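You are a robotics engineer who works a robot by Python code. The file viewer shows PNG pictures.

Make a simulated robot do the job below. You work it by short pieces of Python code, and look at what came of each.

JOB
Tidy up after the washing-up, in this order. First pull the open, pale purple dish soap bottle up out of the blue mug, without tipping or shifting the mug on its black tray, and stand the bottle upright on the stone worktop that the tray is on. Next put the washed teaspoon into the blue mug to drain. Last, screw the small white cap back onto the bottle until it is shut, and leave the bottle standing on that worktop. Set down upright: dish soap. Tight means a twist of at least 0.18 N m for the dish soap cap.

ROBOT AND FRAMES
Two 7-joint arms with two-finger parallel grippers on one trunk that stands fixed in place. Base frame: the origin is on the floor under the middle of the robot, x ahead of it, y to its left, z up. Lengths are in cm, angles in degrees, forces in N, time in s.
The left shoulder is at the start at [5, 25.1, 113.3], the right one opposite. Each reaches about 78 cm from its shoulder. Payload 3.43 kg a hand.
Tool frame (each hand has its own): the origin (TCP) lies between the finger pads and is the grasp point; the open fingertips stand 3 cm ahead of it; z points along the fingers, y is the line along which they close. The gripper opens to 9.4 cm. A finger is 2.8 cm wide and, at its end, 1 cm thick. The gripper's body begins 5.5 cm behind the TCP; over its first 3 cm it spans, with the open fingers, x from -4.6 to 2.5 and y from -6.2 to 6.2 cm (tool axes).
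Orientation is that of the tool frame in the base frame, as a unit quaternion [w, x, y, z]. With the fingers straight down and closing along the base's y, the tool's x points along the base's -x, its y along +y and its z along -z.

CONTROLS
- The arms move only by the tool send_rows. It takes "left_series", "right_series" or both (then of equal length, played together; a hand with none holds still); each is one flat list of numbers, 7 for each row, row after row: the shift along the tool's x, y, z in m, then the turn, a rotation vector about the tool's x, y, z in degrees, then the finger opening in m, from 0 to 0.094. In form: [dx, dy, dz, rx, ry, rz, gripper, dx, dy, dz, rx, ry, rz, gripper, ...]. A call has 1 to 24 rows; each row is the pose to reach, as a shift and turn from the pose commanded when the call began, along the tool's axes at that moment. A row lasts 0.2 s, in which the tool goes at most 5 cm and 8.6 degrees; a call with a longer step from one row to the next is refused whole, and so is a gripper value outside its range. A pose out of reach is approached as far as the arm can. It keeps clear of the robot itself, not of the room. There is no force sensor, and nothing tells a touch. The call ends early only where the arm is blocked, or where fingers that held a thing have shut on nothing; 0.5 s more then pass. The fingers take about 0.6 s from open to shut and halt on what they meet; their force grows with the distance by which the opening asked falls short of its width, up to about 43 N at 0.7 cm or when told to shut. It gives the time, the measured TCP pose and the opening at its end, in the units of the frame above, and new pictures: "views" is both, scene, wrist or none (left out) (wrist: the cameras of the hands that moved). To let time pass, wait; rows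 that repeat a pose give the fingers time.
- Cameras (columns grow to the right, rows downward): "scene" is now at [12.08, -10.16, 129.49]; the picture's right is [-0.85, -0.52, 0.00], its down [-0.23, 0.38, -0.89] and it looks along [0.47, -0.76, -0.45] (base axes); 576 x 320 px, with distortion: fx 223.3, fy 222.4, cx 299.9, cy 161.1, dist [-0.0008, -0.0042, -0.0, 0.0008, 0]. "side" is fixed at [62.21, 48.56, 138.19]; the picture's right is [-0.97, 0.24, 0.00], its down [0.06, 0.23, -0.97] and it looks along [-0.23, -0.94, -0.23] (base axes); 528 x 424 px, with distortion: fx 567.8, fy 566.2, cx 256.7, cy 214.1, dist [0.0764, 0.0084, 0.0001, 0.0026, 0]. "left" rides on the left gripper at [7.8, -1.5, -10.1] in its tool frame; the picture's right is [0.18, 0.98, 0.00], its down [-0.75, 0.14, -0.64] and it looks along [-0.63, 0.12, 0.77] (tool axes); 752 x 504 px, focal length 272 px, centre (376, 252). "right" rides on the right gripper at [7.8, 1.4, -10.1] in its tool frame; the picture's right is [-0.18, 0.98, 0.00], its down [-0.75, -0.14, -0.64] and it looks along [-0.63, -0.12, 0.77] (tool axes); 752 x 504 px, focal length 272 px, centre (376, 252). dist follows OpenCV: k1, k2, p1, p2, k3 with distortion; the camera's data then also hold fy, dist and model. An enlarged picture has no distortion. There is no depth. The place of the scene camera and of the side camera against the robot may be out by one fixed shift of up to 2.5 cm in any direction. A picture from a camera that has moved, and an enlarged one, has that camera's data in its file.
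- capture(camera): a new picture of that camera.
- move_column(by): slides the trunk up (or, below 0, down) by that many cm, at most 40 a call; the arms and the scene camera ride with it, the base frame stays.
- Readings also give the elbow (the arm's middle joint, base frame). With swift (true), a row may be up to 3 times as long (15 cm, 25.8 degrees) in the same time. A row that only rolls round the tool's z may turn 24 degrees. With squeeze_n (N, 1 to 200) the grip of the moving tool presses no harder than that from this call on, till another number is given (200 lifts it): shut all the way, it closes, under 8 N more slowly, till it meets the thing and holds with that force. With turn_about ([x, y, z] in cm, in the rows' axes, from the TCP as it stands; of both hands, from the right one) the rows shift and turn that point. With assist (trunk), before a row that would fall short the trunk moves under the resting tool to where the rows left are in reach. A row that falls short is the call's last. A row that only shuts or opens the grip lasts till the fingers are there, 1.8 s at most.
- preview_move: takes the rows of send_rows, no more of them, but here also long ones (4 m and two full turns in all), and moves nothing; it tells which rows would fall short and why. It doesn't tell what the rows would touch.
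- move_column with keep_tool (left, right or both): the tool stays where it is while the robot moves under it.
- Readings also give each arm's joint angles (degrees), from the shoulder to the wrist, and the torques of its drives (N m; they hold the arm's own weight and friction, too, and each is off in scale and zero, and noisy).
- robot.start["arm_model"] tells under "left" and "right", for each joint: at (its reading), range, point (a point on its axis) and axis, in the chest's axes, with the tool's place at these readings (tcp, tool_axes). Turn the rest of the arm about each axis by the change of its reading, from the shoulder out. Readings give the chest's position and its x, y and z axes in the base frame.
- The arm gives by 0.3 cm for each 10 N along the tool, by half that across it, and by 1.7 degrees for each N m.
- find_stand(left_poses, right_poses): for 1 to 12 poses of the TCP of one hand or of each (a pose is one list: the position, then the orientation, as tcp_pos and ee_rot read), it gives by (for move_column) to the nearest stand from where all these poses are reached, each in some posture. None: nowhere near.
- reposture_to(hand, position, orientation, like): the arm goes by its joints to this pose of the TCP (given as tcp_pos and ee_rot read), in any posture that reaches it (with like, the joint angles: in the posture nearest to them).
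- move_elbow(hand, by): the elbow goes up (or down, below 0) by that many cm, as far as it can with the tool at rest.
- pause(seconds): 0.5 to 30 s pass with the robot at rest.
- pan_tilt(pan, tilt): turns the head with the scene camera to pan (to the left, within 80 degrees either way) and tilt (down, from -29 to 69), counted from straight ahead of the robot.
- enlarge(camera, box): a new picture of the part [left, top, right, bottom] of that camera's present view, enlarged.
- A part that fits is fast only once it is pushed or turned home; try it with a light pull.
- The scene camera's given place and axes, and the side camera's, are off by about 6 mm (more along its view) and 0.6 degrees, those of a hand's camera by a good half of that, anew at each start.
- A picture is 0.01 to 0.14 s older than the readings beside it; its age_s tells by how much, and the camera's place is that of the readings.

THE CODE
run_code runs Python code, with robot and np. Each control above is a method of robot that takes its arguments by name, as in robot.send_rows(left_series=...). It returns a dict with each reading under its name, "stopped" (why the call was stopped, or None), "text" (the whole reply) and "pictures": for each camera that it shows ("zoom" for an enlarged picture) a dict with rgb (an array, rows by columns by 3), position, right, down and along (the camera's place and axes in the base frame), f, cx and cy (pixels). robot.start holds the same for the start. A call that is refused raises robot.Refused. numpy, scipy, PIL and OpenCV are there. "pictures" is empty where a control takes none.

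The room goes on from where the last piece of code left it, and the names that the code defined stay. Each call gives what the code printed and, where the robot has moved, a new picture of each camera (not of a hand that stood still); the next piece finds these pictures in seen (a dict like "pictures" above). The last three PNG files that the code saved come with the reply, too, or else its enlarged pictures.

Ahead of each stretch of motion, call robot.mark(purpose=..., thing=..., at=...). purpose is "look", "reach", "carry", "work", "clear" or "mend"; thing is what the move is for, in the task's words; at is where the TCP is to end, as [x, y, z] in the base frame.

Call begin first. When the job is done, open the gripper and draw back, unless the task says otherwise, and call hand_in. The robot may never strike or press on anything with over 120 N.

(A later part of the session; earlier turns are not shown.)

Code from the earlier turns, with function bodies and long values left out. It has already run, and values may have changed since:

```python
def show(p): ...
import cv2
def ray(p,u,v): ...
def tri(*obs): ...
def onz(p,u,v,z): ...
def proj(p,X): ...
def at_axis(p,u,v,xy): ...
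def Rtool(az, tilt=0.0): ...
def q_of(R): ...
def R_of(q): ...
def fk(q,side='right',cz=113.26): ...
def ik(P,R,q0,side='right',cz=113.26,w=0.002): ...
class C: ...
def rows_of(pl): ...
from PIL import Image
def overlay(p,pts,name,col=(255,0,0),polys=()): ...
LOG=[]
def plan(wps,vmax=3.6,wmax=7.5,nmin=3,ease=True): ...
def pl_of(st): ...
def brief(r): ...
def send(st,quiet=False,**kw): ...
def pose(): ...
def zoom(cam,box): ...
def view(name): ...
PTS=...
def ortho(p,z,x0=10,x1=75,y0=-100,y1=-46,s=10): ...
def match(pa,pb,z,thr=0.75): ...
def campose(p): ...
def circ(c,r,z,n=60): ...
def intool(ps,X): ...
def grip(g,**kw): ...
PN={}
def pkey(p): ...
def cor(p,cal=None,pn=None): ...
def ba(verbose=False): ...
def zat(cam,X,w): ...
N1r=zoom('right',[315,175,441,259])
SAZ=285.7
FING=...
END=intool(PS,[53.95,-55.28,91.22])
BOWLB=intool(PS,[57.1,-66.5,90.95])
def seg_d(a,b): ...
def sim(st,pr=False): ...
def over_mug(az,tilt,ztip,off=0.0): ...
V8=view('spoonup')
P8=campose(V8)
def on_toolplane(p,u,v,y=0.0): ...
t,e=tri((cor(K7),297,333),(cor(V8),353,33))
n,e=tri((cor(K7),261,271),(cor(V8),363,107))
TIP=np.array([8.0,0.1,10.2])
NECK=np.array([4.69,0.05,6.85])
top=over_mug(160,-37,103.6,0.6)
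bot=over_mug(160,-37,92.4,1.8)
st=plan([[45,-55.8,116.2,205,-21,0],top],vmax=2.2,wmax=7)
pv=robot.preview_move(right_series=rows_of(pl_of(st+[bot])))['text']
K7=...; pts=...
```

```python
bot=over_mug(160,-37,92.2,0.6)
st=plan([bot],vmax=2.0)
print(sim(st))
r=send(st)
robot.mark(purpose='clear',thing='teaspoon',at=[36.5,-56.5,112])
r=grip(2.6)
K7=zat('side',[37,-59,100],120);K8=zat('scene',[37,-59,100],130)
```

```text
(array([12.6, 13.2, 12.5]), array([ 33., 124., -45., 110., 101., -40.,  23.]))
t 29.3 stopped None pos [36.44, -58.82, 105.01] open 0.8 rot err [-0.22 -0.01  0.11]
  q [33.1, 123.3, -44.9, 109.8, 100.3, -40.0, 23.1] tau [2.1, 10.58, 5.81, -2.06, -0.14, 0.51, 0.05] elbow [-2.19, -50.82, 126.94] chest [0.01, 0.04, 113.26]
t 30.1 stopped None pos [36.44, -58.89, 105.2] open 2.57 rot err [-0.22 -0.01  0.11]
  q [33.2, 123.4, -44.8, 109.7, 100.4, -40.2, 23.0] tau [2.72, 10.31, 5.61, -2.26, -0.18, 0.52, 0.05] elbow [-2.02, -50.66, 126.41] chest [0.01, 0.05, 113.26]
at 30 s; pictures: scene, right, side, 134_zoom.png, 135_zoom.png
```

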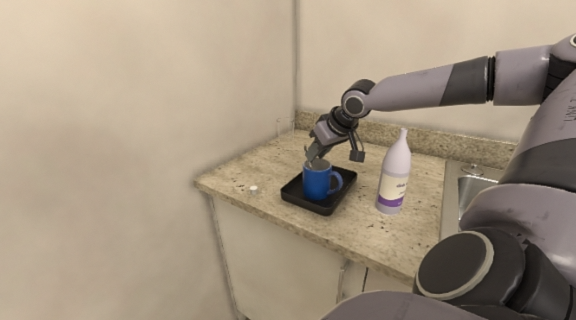

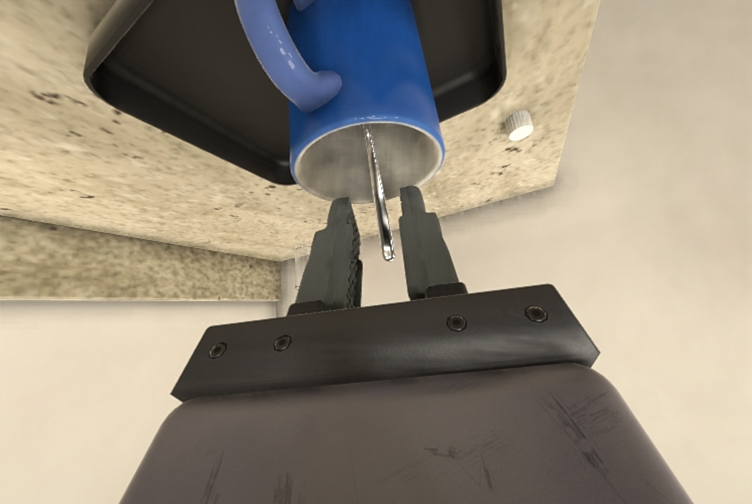

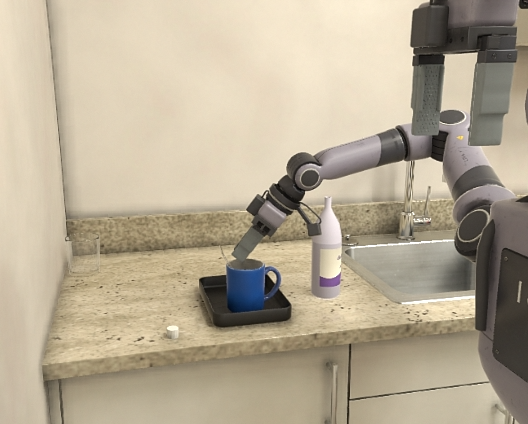

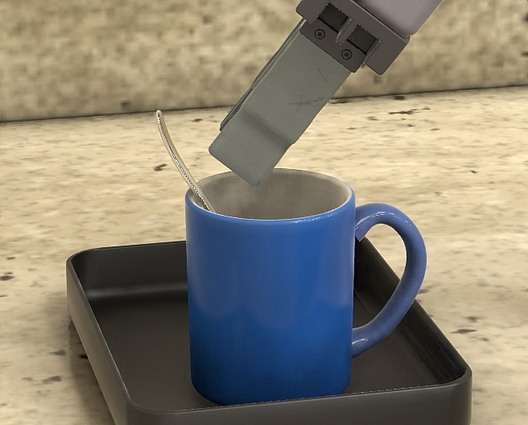

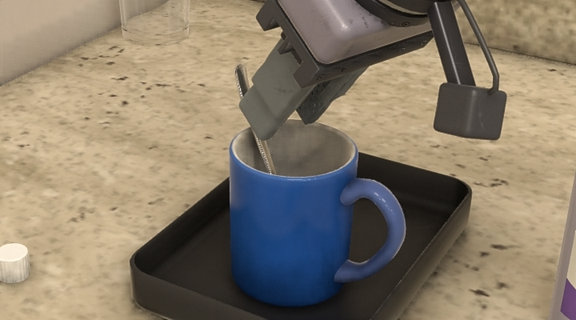

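```python
CAPXY=np.array([52.72,-49.91])
st=plan([[36.8,-57.6,110.5,163,-35,3.2],[45.5,-52,111,215,-14,4.2],[51.8,-50.1,104,258,-1,4.4],[*CAPXY,98.2,265,0,4.4]])
print(len(st));sim(st+[np.r_[CAPXY,94.2,265,0,4]],True)
pv=robot.preview_move(right_series=rows_of(pl_of(st+[np.r_[CAPXY,94.2,265,0,4]])))['text'];print(pv)
if 'every row' in pv:
    robot.mark(purpose='reach',thing='small white cap',at=[52.72,-49.91,94.3])
    r=send(st)
    V10=view('caphover');P10=campose(V10);print(P10[0])
    Q1=zoom('right',[315,160,441,244]);Q2=zat('side',[52.7,-50,94],88);Q3=zat('scene',[52.7,-50,94],96)
```

```text
19
[ 36.4 -58.7 106.3 160.3 -36.7   2.7] [ 34. 124. -43. 109. 102. -43.  21.] 0.0 elb [ -2. -51. 127.] tip [ 36.1 -58.4  93.4] cam [ 25. -53. 110.] [13. 14. 13.]
[ 36.5 -58.2 108.6 161.2 -36.1   2.9] [ 34. 124. -39. 108. 105. -47.  19.] 0.0 elb [ -2. -50. 127.] tip [ 36.1 -58.   95.7] cam [ 25. -53. 112.] [15. 15. 13.]
[ 37.2 -57.  110.6 165.7 -33.6   3.4] [ 32. 122. -32. 105. 110. -55.  13.] 0.0 elb [ -2. -51. 127.] tip [ 36.3 -56.6  97.7] cam [ 26. -53. 115.] [17. 17. 14.]
[ 38.4 -55.9 110.8 172.3 -30.5   3.6] [ 29. 118. -26. 101. 112. -60.   6.] 0.0 elb [  0. -52. 126.] tip [ 36.7 -55.6  97.9] cam [ 27. -53. 116.] [17. 19. 14.]
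[ 39.5 -55.1 110.9 179.1 -27.6   3.8] [ 23. 115. -18.  96. 114. -66.  -1.] 0.0 elb [  2. -52. 125.] tip [ 37.2 -55.   98.1] cam [ 28. -53. 116.] [16. 20. 15.]
[ 40.7 -54.4 110.9 185.9 -24.8   3.9] [ 13. 114.  -9.  92. 117. -70.  -8.] 0.0 elb [  4. -52. 125.] tip [ 37.7 -54.6  98.3] cam [ 29. -54. 117.] [16. 22. 15.]
[ 41.9 -53.7 111.  192.8 -22.2   4. ] [  3. 115.  -1.  87. 121. -72. -16.] 0.0 elb [  6. -52. 126.] tip [ 38.4 -54.4  98.5] cam [ 31. -55. 117.] [17. 23. 16.]
[ 43.  -53.1 111.  199.7 -19.5   4.1] [ -6. 117.   6.  82. 125. -74. -25.] 0.0 elb [  8. -51. 127.] tip [ 39.1 -54.4  98.7] cam [ 32. -55. 118.] [18. 25. 17.]
[ 44.2 -52.6 111.  206.6 -17.    4.1] [-14. 120.  11.  78. 129. -77. -33.] 0.0 elb [ 11. -51. 128.] tip [ 39.9 -54.6  98.9] cam [ 34. -56. 118.] [19. 27. 19.]
[ 45.3 -52.1 111.  213.5 -14.5   4.2] [-21. 123.  15.  73. 132. -79. -41.] 0.0 elb [ 13. -50. 128.] tip [ 40.9 -54.9  99.1] cam [ 36. -56. 119.] [20. 28. 21.]
[ 46.3 -51.7 110.9 220.5 -12.1   4.2] [-27. 126.  18.  68. 133. -82. -49.] 0.0 elb [ 15. -49. 128.] tip [ 42.  -55.3  99.2] cam [ 38. -57. 119.] [21. 30. 22.]
[ 47.4 -51.3 110.3 227.4  -9.8   4.3] [-33. 129.  21.  64. 134. -84. -56.] 0.0 elb [ 17. -48. 128.] tip [ 43.2 -55.8  98.9] cam [ 40. -57. 119.] [21. 31. 24.]
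[ 48.4 -51.  109.5 234.4  -7.5   4.3] [-38. 131.  23.  60. 135. -85. -64.] 0.0 elb [ 19. -47. 128.] tip [ 44.5 -56.3  98.3] cam [ 42. -57. 119.] [22. 33. 26.]
[ 49.5 -50.7 108.3 241.4  -5.2   4.4] [-42. 133.  24.  58. 135. -85. -71.] 0.0 elb [ 20. -46. 128.] tip [ 46.  -56.8  97.5] cam [ 44. -58. 118.] [22. 34. 27.]
[ 50.5 -50.4 106.8 248.5  -3.2   4.4] [-46. 135.  26.  55. 134. -84. -77.] 0.0 elb [ 22. -46. 127.] tip [ 47.7 -57.3  96.2] cam [ 46. -58. 116.] [23. 35. 29.]
[ 51.5 -50.2 104.8 255.6  -1.4   4.4] [-50. 136.  27.  54. 133. -83. -84.] 0.0 elb [ 23. -45. 126.] tip [ 49.5 -57.6  94.4] cam [ 48. -58. 115.] [23. 36. 31.]
[ 52.3 -50.  101.7 261.6  -0.4   4.4] [-55. 137.  28.  54. 132. -79. -89.] 0.0 elb [ 24. -45. 125.] tip [ 51.  -57.8  91.4] cam [ 50. -58. 112.] [23. 37. 33.]
[ 5.260e+01 -4.990e+01  9.940e+01  2.639e+02 -1.000e-01  4.400e+00] [-57. 137.  28.  54. 132. -77. -91.] 0.0 elb [ 25. -45. 124.] tip [ 51.6 -57.9  89.2] cam [ 50. -58. 109.] [22. 37. 33.]
[ 52.7 -49.9  98.2 265.    0.    4.4] [-59. 136.  28.  54. 132. -75. -92.] 0.0 elb [ 25. -45. 123.] tip [ 51.9 -57.9  88. ] cam [ 51. -58. 108.] [22. 38. 34.]
[ 52.7 -49.9  94.2 265.    0.    4. ] [-63. 136.  28.  55. 132. -70. -92.] 0.0 elb [ 26. -45. 122.] tip [ 51.9 -57.9  84. ] cam [ 51. -58. 104.] [21. 38. 34.]
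every row is in reach
t 34.4 stopped None pos [52.71, -49.86, 98.4] open 4.38 rot err [-0.24  0.09  0.19]
  q [-60.3, 135.2, 32.6, 53.8, 128.4, -76.9, -91.3] tau [12.18, 5.0, 3.76, -3.37, 0.03, -0.02, 0.03] elbow [24.98, -45.31, 122.93] chest [0.01, 0.05, 113.3]
[ 52.61861654 -49.96514636  98.26475756]
at 34 s; pictures: scene, right, side, 140_zoom.png, 141_zoom.png, 142_zoom.png
```

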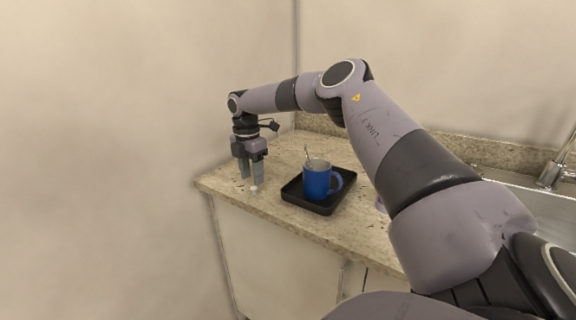

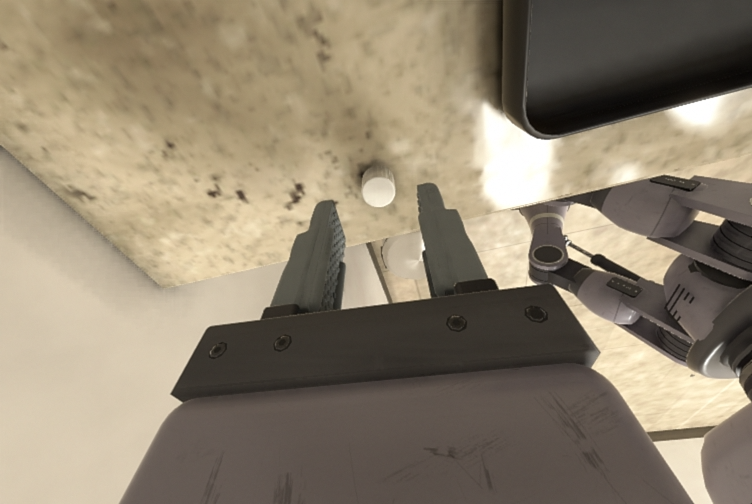

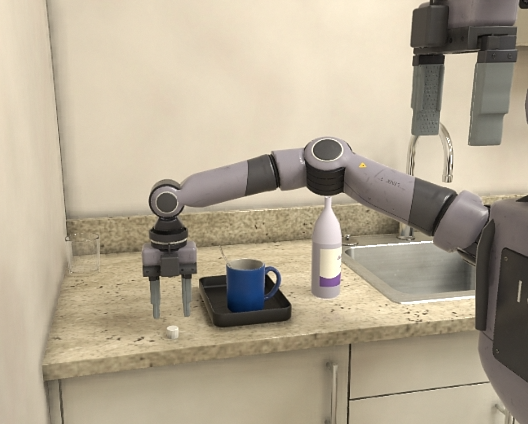

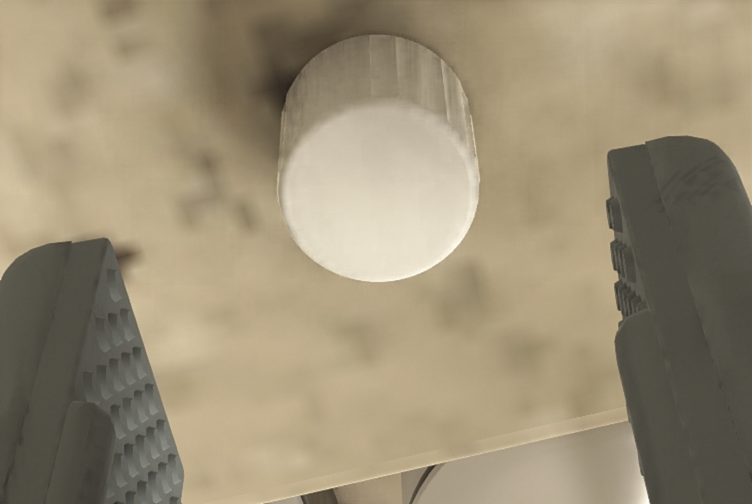

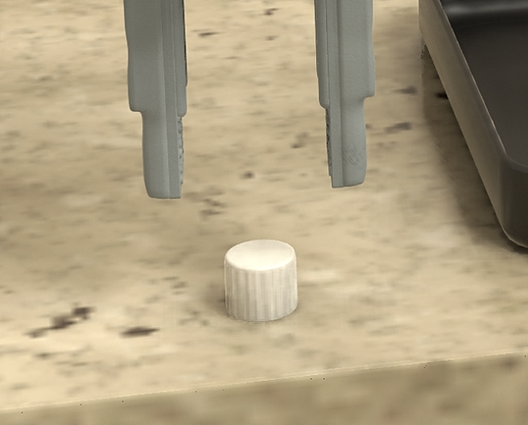

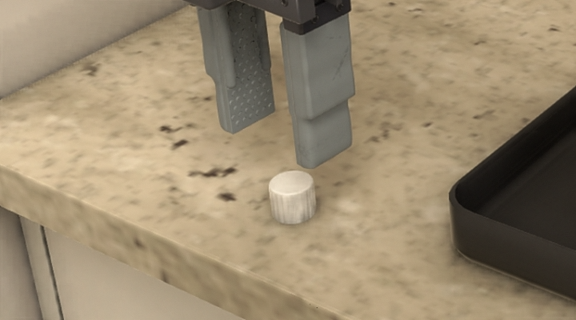

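```python
FING+=[(Q2,P10,-1,-2.2,180,198),(Q2,P10,-1,2.2,333,187),(Q3,P10,-1,-2.2,233,134),(Q3,P10,1,-2.2,274,112),(Q1,P10,1,-2.2,108,237),(Q1,P10,1,2.2,608,150)]
PTS['cap']+=[(Q1,378.5,190),(Q2,260.5,254),(Q3,291.5,182)]
E=ba()
c=onz(cor(Q1),378.5,190,E['cap'][2]);print(c,PN[pkey(Q1)].round(2))
polys=[circ(c,1.05,E['cap'][2]),circ(c,1.07,E['zt']+.05)]
overlay(cor(Q1),[],'a.png',polys=polys);overlay(cor(Q2),[],'b.png',polys=polys)
```

```text
{'right': [-0.21, -0.07, 0.0, 0.46, 0.28, 0.32], 'side': [1.23, 0.16, 0.08, 0.06, -0.05, -0.02], 'scene': [-0.11, 0.7, 0.33, 0.22, -0.07, -0.15], 'left': [0.19, 0.13, 0.12, -0.24, 0.27, -0.01]} [ 1.33  2.99 90.83] cost 86.8
{'mouth': [36.69, -58.91, 114.25], 'cap': [52.65, -49.94, 92.71], 'send': [53.91, -55.28, 91.21], 'mouth2': [17.51, -63.1, 113.14], 'neck': [56.48, -64.14, 92.14], 'zt': 90.83}
[ 52.65 -49.95  92.71] [-0.04  0.05  0.01 -0.08 -0.06 -0.01]
at 34 s; pictures: a.png, b.png
```

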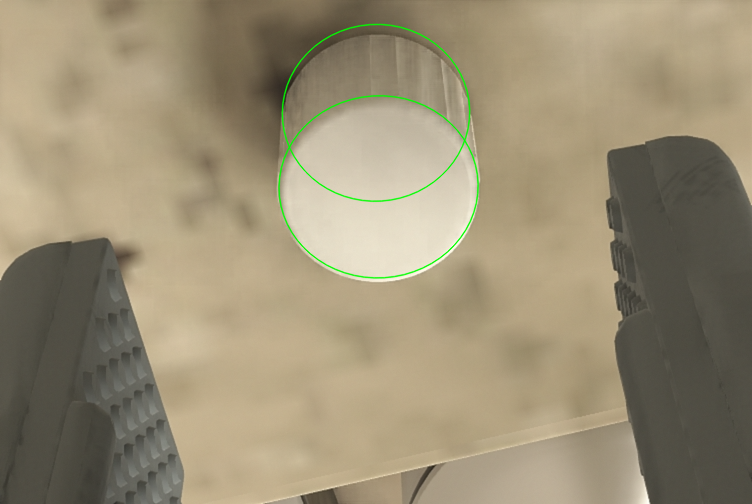

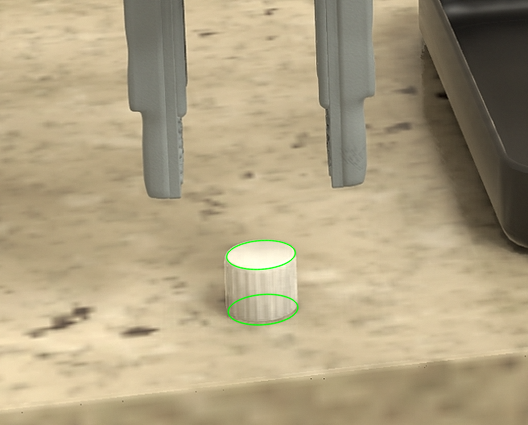

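```python
r=send(plan([[52.71,-49.88,94.25,265,0,3.3]],vmax=1.5))
r=grip(0,squeeze_n=40)
V11=view('capgrip');P11=campose(V11);print(P11[0])
Q4=zoom('right',[315,170,441,254]);Q5=zat('side',[52.7,-50,93],88);Q6=zat('scene',[52.7,-50,93],96)
```

```text
t 35.9 stopped None pos [52.64, -49.89, 94.27] open 3.39 rot err [-0.24  0.09  0.19]
  q [-64.2, 135.4, 31.0, 54.9, 129.9, -71.2, -91.3] tau [12.28, 4.35, 3.71, -3.25, 0.01, 0.03, 0.0] elbow [25.49, -45.06, 121.54] chest [0.0, 0.01, 113.46]
t 36.6 stopped None pos [52.64, -49.9, 94.26] open 2.04 rot err [-0.24  0.09  0.19]
  q [-64.3, 135.4, 31.0, 54.9, 129.9, -71.2, -91.3] tau [12.81, 4.63, 3.48, -3.16, -0.05, -0.03, 0.04] elbow [25.49, -45.06, 121.54] chest [0.0, 0.01, 113.46]
[ 52.80750328 -49.74527612  94.22401832]
at 37 s; pictures: scene, right, side, 147_zoom.png, 148_zoom.png, 149_zoom.png
```

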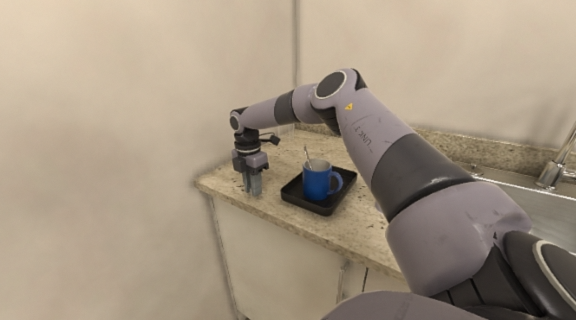

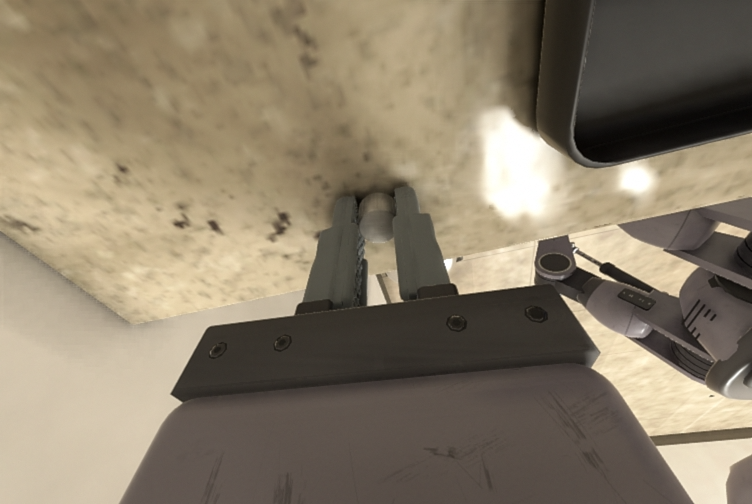

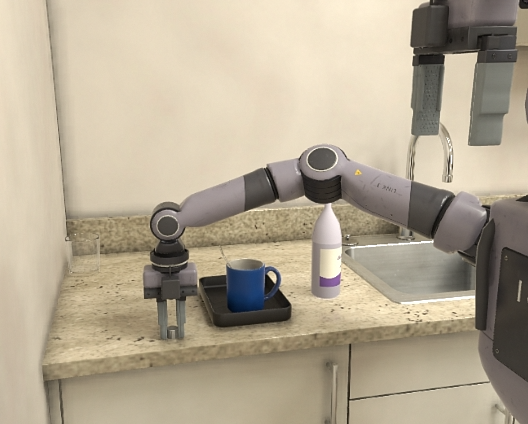

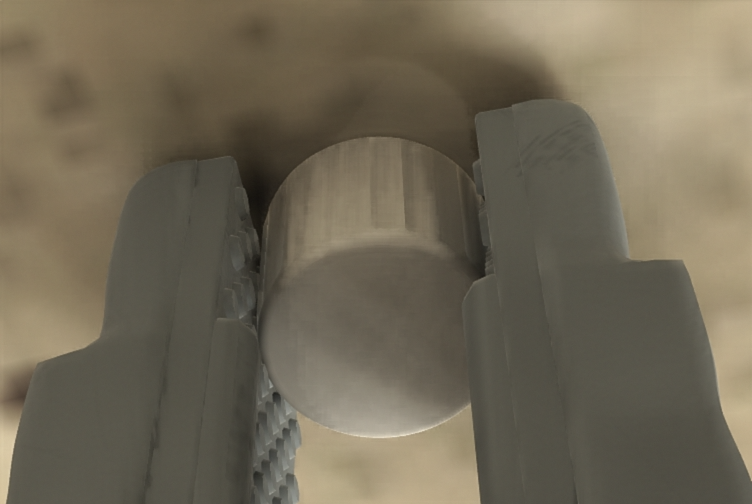

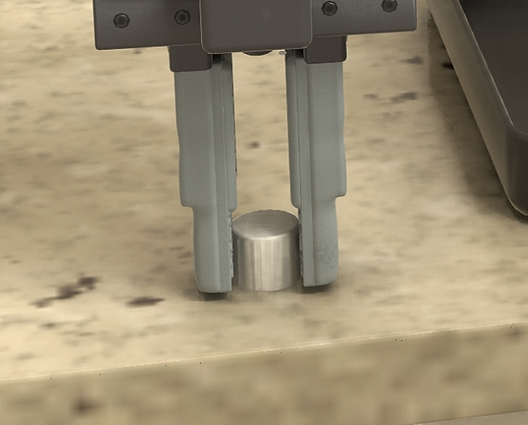

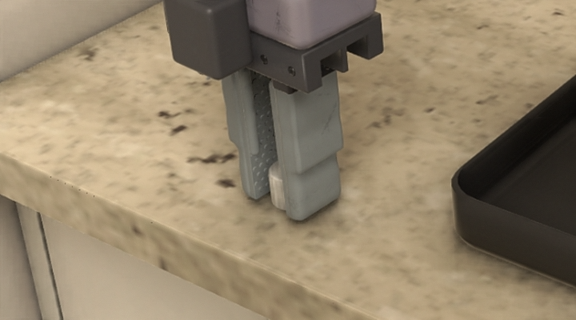

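```python
def on_toolz(p,u,v,z):
    ps=campose(p);o,d=ray(cor(p,None,{}),u,v);o=ps[1].inv().apply(o-ps[0]);d=ps[1].inv().apply(d);return (o+d*(z-o[2])/d[2]).round(2)
print('cap in tool',on_toolz(Q4,378,339,1.53),'mouth in tool at release',on_toolz(N1r,370,353,0.98))
st=plan([[52.2,-50,98.5,265,0,0],[43,-53,114,278,0,0],[27,-59.7,120.6,300,0,0],[18.6,-62.7,119.6,311,0,0],[17.53,-63.05,117.7,312,0,0]])
print(len(st));sim(st,True)
pv=robot.preview_move(right_series=rows_of(pl_of(st+[np.r_[17.5,-63,114.5,312,0,0]])))['text'];print(pv)
if 'every row' in pv:
    robot.mark(purpose='carry',thing='small white cap onto the bottle',at=[17.53,-63.05,115.3])
    r=send(st);print([l for l in r['text'].split('\n') if 'allow' in l])
    V12=view('capover');P12=campose(V12);print(P12[0])
    Q7=zoom('right',[315,170,441,254]);Q8=zat('side',[17.5,-63,114],88);Q9=zat('scene',[17.5,-63,114],96)
```

```text
cap in tool [ 0.13 -0.02  1.53] mouth in tool at release [ 0.08 -0.1   0.98]
17
[ 52.6 -49.9  95.4 265.    0.    0. ] [-62. 135.  31.  55. 130. -72. -91.] 0.0 elb [ 25. -45. 122.] tip [ 51.8 -57.9  85.2] cam [ 51. -58. 106.] [21. 38. 33.]
[ 52.3 -50.   97.8 265.    0.    0. ] [-59. 135.  30.  56. 129. -75. -91.] 0.0 elb [ 24. -45. 123.] tip [ 51.5 -57.9  87.6] cam [ 50. -58. 108.] [21. 37. 33.]
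[ 51.5 -50.2 101.2 265.5   0.    0. ] [-54. 134.  30.  57. 128. -79. -91.] 0.0 elb [ 23. -46. 124.] tip [ 50.8 -58.2  91. ] cam [ 49. -58. 111.] [21. 36. 32.]
[ 50.2 -50.6 104.4 267.2   0.    0. ] [-48. 133.  29.  59. 127. -83. -93.] 0.0 elb [ 22. -46. 126.] tip [ 49.7 -58.6  94.2] cam [ 48. -58. 115.] [21. 35. 31.]
[ 48.5 -51.1 107.5 269.7   0.    0. ] [-42. 131.  28.  61. 126. -87. -95.] 0.0 elb [ 20. -47. 127.] tip [ 48.4 -59.1  97.3] cam [ 47. -59. 118.] [21. 33. 30.]
[ 46.5 -51.8 110.3 272.8   0.    0. ] [-36. 129.  27.  63. 124. -91. -98.] 0.0 elb [ 18. -48. 128.] tip [ 46.8 -59.8 100.1] cam [ 45. -60. 120.] [21. 31. 29.]
[ 44.2 -52.6 112.9 276.2   0.    0. ] [ -30.  127.   27.   66.  122.  -95. -101.] 0.0 elb [ 16. -48. 128.] tip [ 45.  -60.5 102.7] cam [ 44. -60. 123.] [21. 29. 28.]
[ 41.6 -53.5 115.  280.    0.    0. ] [ -24.  124.   25.   68.  120.  -99. -105.] 0.0 elb [ 14. -49. 128.] tip [ 42.9 -61.4 104.8] cam [ 42. -61. 125.] [21. 26. 27.]
[ 38.8 -54.7 116.8 283.9   0.    0. ] [ -17.  121.   24.   70.  117. -104. -110.] 0.0 elb [ 11. -50. 128.] tip [ 40.6 -62.5 106.6] cam [ 39. -63. 127.] [20. 23. 26.]
[ 35.9 -56.  118.4 287.9   0.    0. ] [  -9.  118.   22.   71.  114. -109. -115.] 0.0 elb [  9. -51. 127.] tip [ 38.2 -63.6 108.2] cam [ 37. -64. 128.] [20. 20. 25.]
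[ 32.8 -57.3 119.6 292.1   0.    0. ] [  -2.  115.   21.   73.  110. -114. -120.] 0.0 elb [  7. -52. 126.] tip [ 35.7 -64.7 109.4] cam [ 34. -65. 130.] [19. 18. 24.]
[ 29.7 -58.6 120.4 296.4   0.    0. ] [  10.  116.   10.   74.  111. -115. -128.] 0.0 elb [  5. -52. 127.] tip [ 33.1 -65.8 110.2] cam [ 32. -66. 130.] [20. 15. 23.]
[ 26.4 -59.9 120.6 300.8   0.    0. ] [  21.  118.   -2.   76.  112. -115. -136.] 0.0 elb [  2. -51. 127.] tip [ 30.4 -66.9 110.4] cam [ 29. -67. 131.] [21. 12. 21.]
[ 23.1 -61.1 120.4 305.4   0.    0. ] [  31.  120.  -13.   78.  112. -115. -144.] 0.0 elb [ -1. -51. 127.] tip [ 27.6 -67.7 110.2] cam [ 26. -68. 131.] [22.  9. 20.]
[ 19.8 -62.3 119.9 309.7   0.    0. ] [  40.  122.  -22.   79.  112. -115. -152.] 0.0 elb [ -3. -51. 126.] tip [ 24.8 -68.5 109.7] cam [ 24. -69. 130.] [22.  7. 19.]
[ 18.  -62.9 118.8 311.6   0.    0. ] [  46.  123.  -28.   82.  111. -114. -156.] 0.0 elb [ -5. -50. 125.] tip [ 23.2 -69.  108.6] cam [ 22. -70. 129.] [22.  6. 18.]
[ 17.5 -63.  117.7 312.    0.    0. ] [  49.  124.  -32.   83.  111. -113. -157.] 0.0 elb [ -6. -50. 125.] tip [ 22.8 -69.1 107.5] cam [ 22. -70. 128.] [21.  5. 17.]
every row is in reach
t 40.5 stopped None pos [17.81, -63.08, 117.66] open 2.04 rot err [ 0.15  0.06 -0.35]
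  q [43.4, 127.9, -33.7, 83.6, 115.9, -107.5, -158.8] tau [-0.92, 9.24, 5.35, -2.11, -0.07, -0.1, 0.03] elbow [-5.48, -49.17, 127.15] chest [0.0, -0.0, 113.44]
["right joints allow a turn about the tool's z of: [340.0, -10.0]"]
[ 17.80326643 -63.05997865 117.77071144]
at 40 s; pictures: scene, right, side, 154_zoom.png, 155_zoom.png, 156_zoom.png
```

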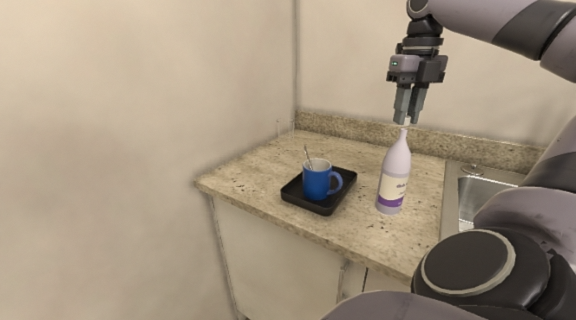

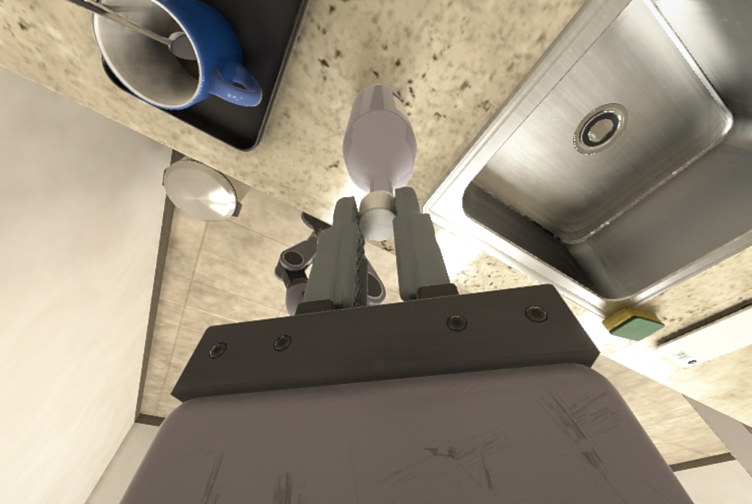

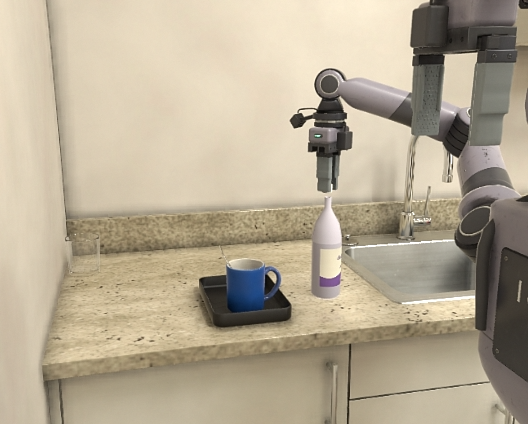

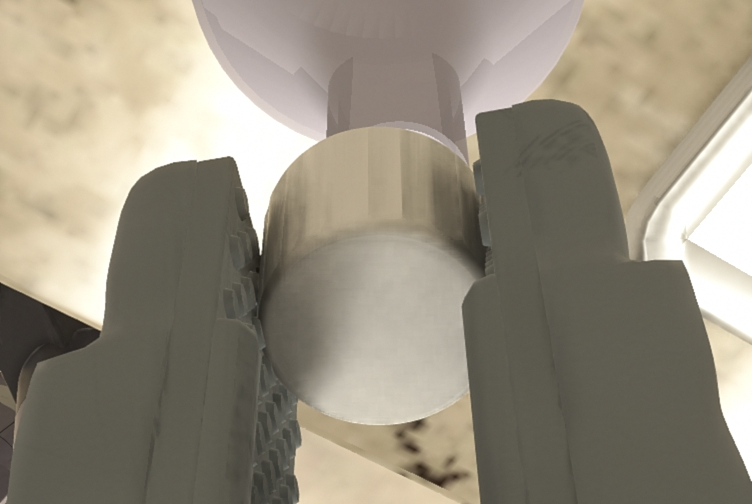

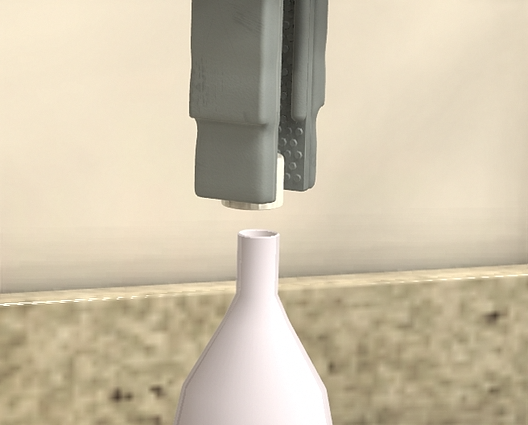

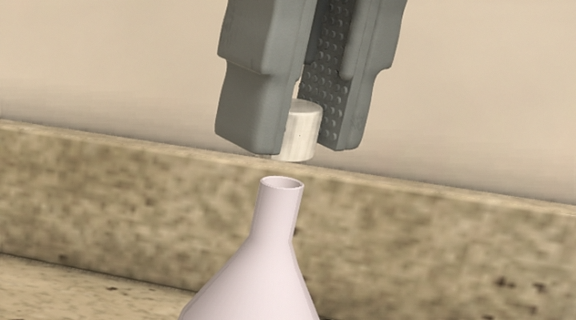

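```python
def big(p,box,name,k=4,polys=()):
    x0,y0,x1,y1=box;im=cv2.resize(p['rgb'][y0:y1,x0:x1],None,fx=k,fy=k,interpolation=cv2.INTER_CUBIC)
    for pl in polys:
        uv=(proj(p,np.array(pl))-[x0,y0])*k;cv2.polylines(im,[np.round(uv*16).astype(np.int32)],True,(0,255,0),1,cv2.LINE_AA,4)
    Image.fromarray(im).save(name)
print('cap top in tool',on_toolz(Q7,378,326,1.53),on_toolz(Q7,378,326,1.7))
print('neck base in tool',on_toolz(Q7,395,98,117.72-110.85), 'mouth near edge',on_toolz(Q7,398,121,117.72-113.14))
mo=tri((cor(Q8),258.5,233.5),(cor(Q9),282,183))[0];print(mo)
mo=E['mouth2']
cc=P12[0]+P12[1].apply([0.15,0,1.68]);print(cc,mo)
polys=[circ(cc,1.06,cc[2]),circ(cc,1.06,cc[2]-1.7),circ(mo,.75,mo[2])]
for y in(-1.02,1.02): polys.append([P12[0]+P12[1].apply([x,y,z]) for x,z in((-1.33,0),(-1.33,3),(1.33,3),(1.33,0))])
big(cor(Q8),[180,120,340,260],'a.png',5,polys);big(cor(Q9),[205,70,385,210],'b.png',5,polys);overlay(cor(Q7),[],'c.png',polys=polys+[circ(mo,.75,mo[2]-2.25)])
```

```text
cap top in tool [0.26 0.01 1.53] [ 0.15 -0.01  1.7 ]
neck base in tool [-0.26  0.18  6.87] mouth near edge [0.59 0.31 4.58]
[ 17.51 -63.3  113.08]
[ 17.90424252 -63.16828492 116.09054074] [ 17.51423599 -63.10147491 113.14284891]
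at 40 s; pictures: a.png, b.png, c.png
```

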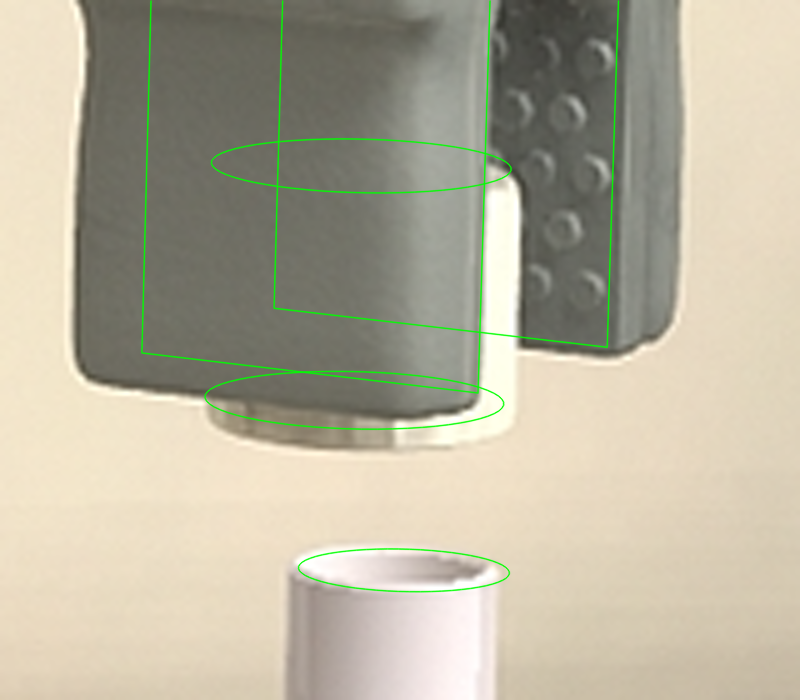

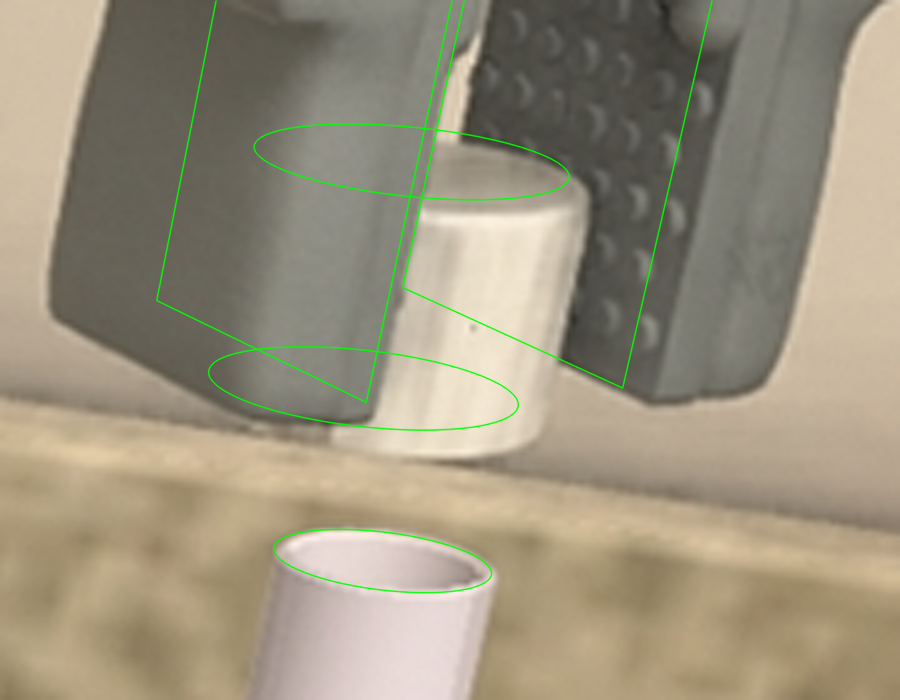

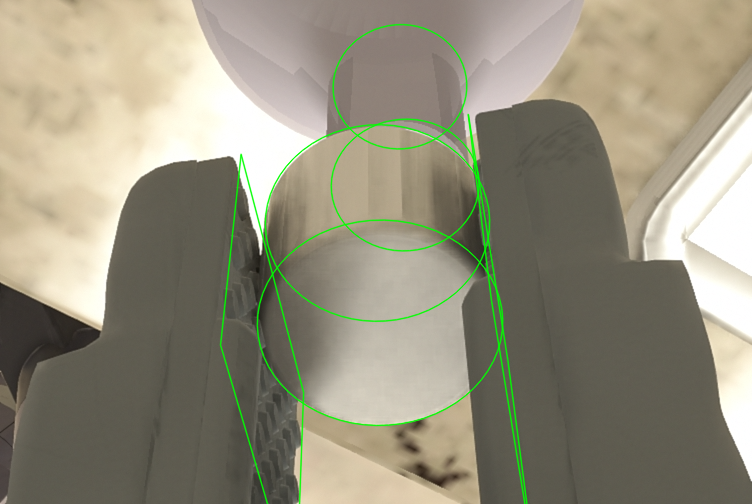

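```python
r=send(plan([[17.38,-63.02,116.85,312,0,0]],nmin=2,ease=False))
def look3(z=114):
    V=view('x');P=campose(V);print('cam tcp',P[0].round(2))
    A=zoom('right',[315,170,441,254]);B=zat('side',[17.5,-63,114],88);D=zat('scene',[17.5,-63,114],96)
    big(B,[180,150,340,310],'a.png',5);big(D,[195,100,375,260],'b.png',5);Image.fromarray(A['rgb']).save('c.png');return A,B,D
A1,B1,D1=look3()
```

```text
t 41.3 stopped None pos [17.6, -62.99, 116.92] open 2.04 rot err [ 0.1  -0.05 -0.2 ]
  q [45.2, 128.0, -35.8, 85.3, 115.5, -106.6, -158.3] tau [-0.54, 9.78, 5.29, -1.71, 0.02, 0.06, 0.07] elbow [-5.98, -49.34, 126.47] chest [0.0, 0.01, 113.44]
cam tcp [ 17.51 -62.97 116.84]
at 41 s; pictures: scene, right, side, a.png, b.png, c.png
```

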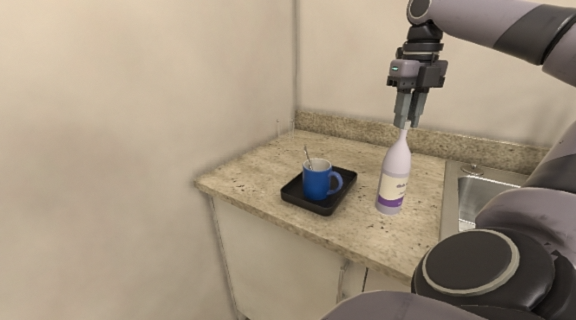

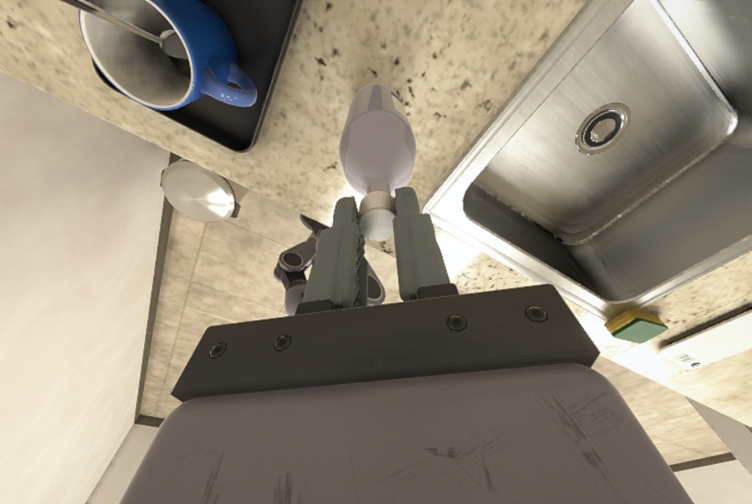

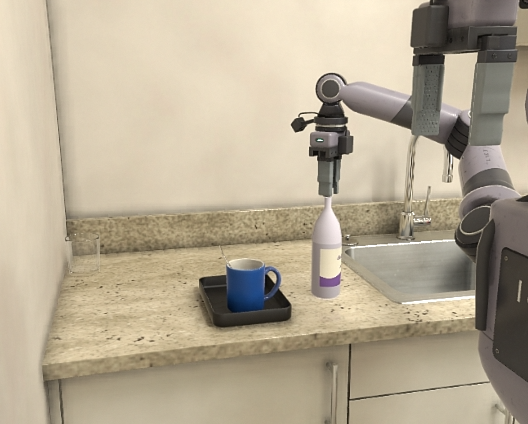

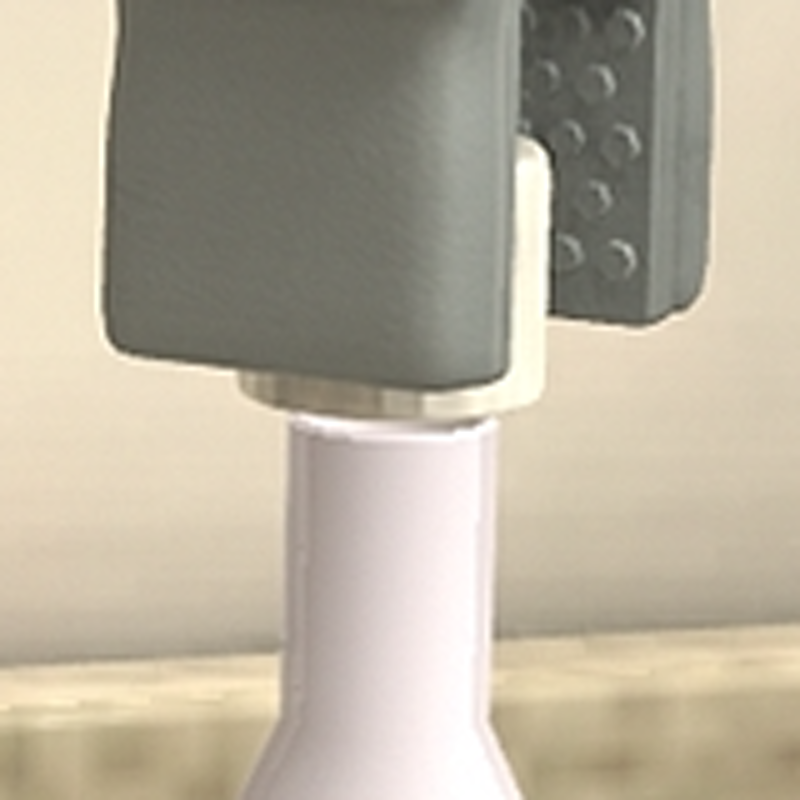

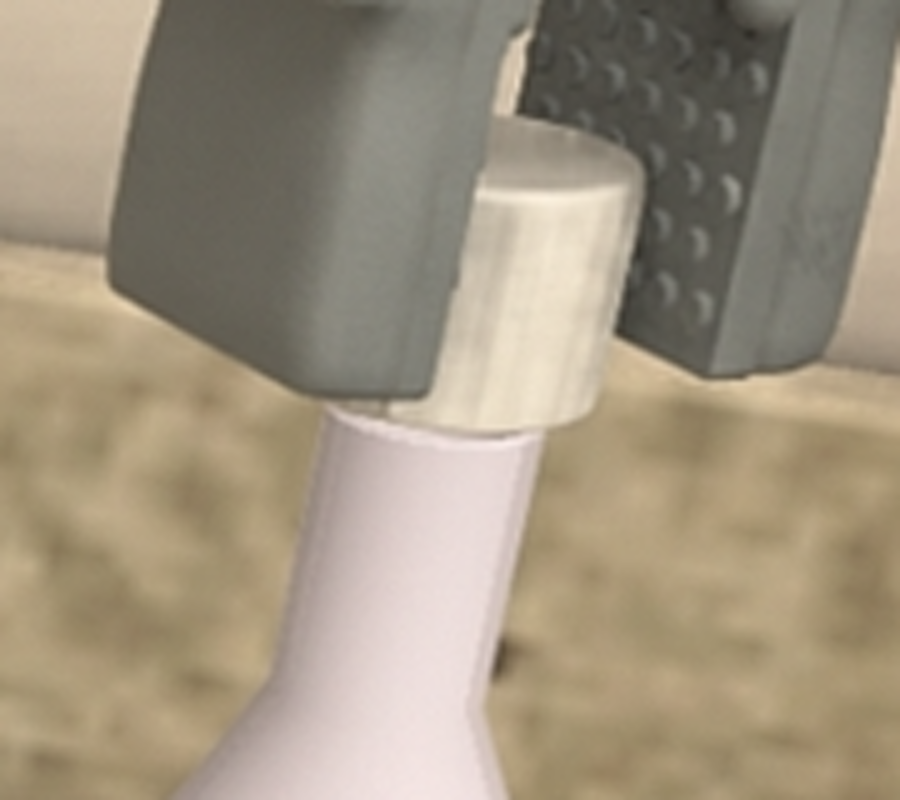

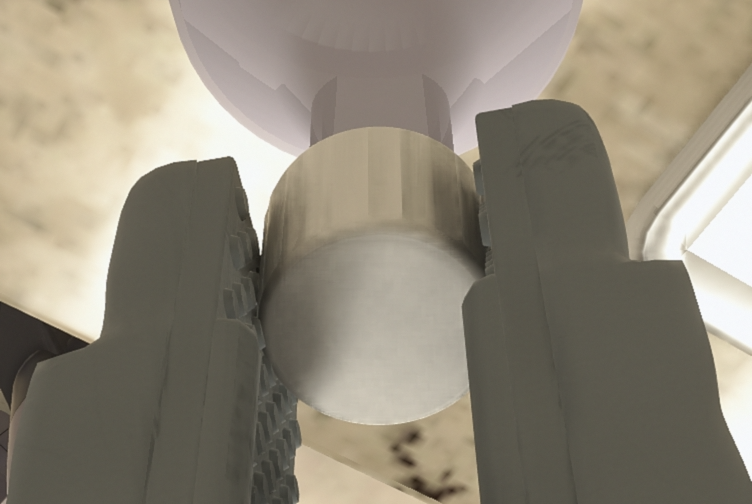

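```python
TAU0=np.mean([LOG[-1][1]['right_joint torques'],LOG[-2][1]['right_joint torques']],0)
def force(r):
    q=r['right_joint angles'];P,R,pts,ax=fk(q);J=np.array([np.cross(a,(P-p)/100) for a,p in zip(ax,pts)])
    d=np.array(r['right_joint torques'])-TAU0;w=1/np.array([.5,.5,.4,.4,.1,.1])
    F=np.linalg.lstsq(J[:6]*w[:,None],d[:6]*w,rcond=None)[0]
    return 'F on world',F.round(1),'tau7',r['right_joint torques'][6]
r=send([np.array([17.40,-63.09,z,312,0,0]) for z in (116.6,116.3,116.0,115.75,115.55)]);print(force(r))
A2,B2,D2=look3()
```

```text
t 42.7 stopped None pos [17.5, -63.19, 115.6] open 2.04 rot err [ 0.1  -0.05 -0.35]
  q [47.2, 127.7, -38.6, 86.8, 114.8, -105.1, -158.3] tau [-0.43, 9.55, 5.13, -1.75, -0.13, -0.01, 0.01] elbow [-6.63, -49.47, 126.19] chest [0.0, 0.01, 113.44]
('F on world', array([-0.2, -0.5, -0.4]), 'tau7', 0.01)
cam tcp [ 17.43 -63.22 115.66]
at 43 s; pictures: scene, right, side, a.png, b.png, c.png
```

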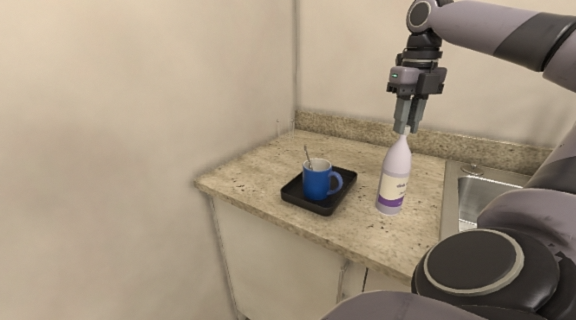

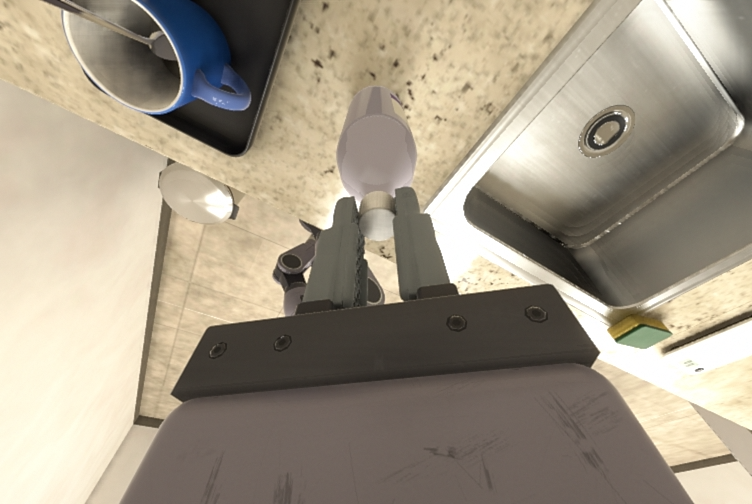

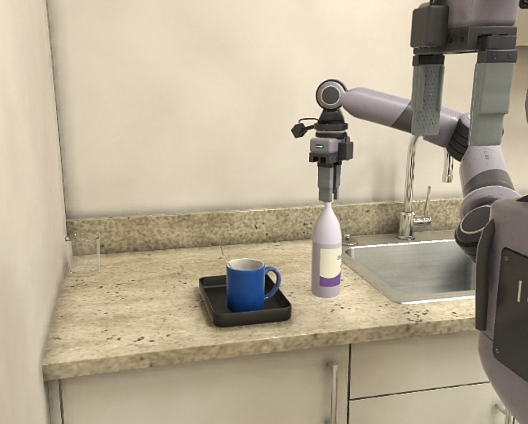

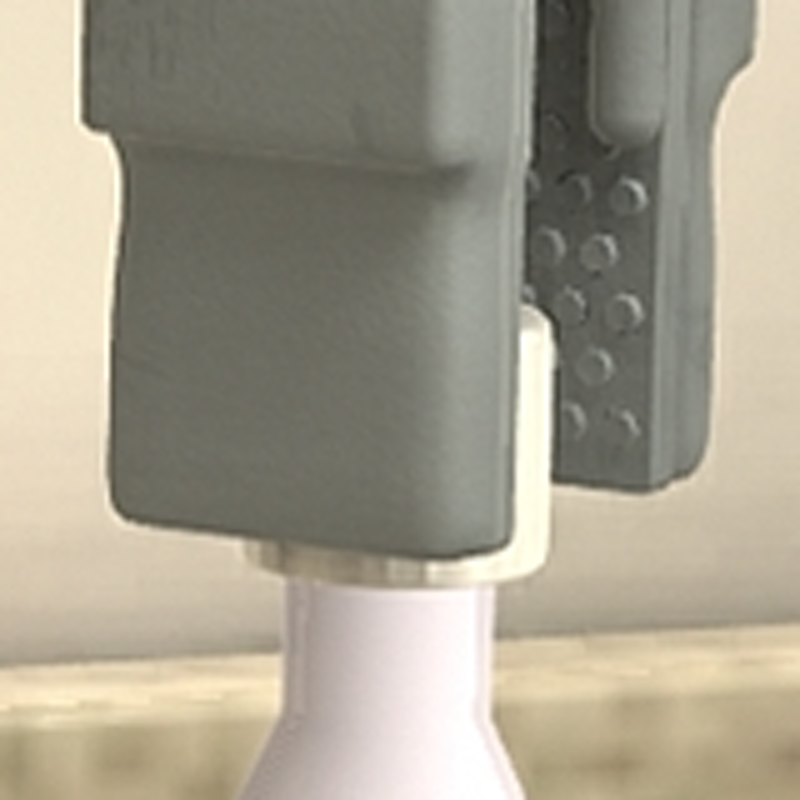

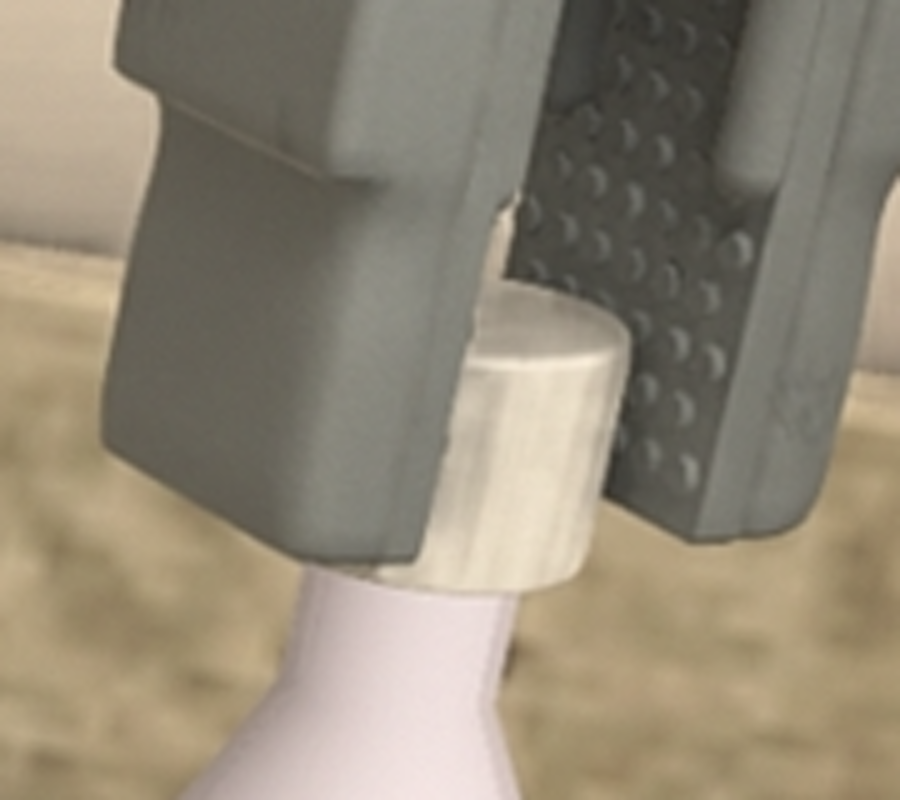

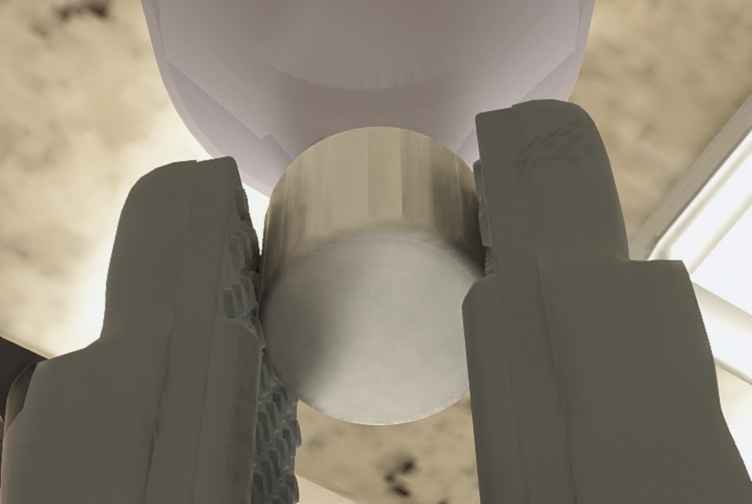

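```python
TAU0=np.mean([LOG[-i][1]['right_joint torques'] for i in (1,2,3)],0)
r=send([np.array([17.46,-63.08,z,312,0,0]) for z in (115.35,115.2,115.05)]);print(force(r))
def look4():
    A=zoom('right',[315,170,441,254]);print('cam tcp',campose(A)[0].round(2));B=zat('side',[17.5,-63,114],88);D=zat('scene',[17.5,-63,114],96);W=zat('side',[17.5,-63,103],150)
    def cr(p,b,k): return cv2.resize(p['rgb'][b[1]:b[3],b[0]:b[2]],None,fx=k,fy=k,interpolation=cv2.INTER_CUBIC)
    Image.fromarray(np.hstack([cr(B,[180,170,340,330],4),cr(D,[195,120,375,280],4)])).save('a.png');Image.fromarray(W['rgb']).save('b.png');Image.fromarray(A['rgb']).save('c.png');return A,B,D,W
L3_=look4()
c=robot.capture(camera='right');print(c.keys())
```

```text
t 43.4 stopped None pos [17.55, -63.15, 115.5] open 2.04 rot err [ 0.09  0.21 -0.2 ]
  q [47.4, 127.6, -38.9, 87.0, 114.5, -104.8, -158.2] tau [-1.1, 7.45, 3.21, -0.53, 0.19, 0.11, 0.09] elbow [-6.54, -49.36, 126.42] chest [-0.02, 0.06, 113.45]
('F on world', array([ 1.1,  1. , -7.6]), 'tau7', 0.09)
cam tcp [ 17.44 -63.09 115.45]
dict_keys(['stopped', 'text', 'taken', 'pictures'])
at 43 s; pictures: scene, side, a.png, b.png, c.png
```

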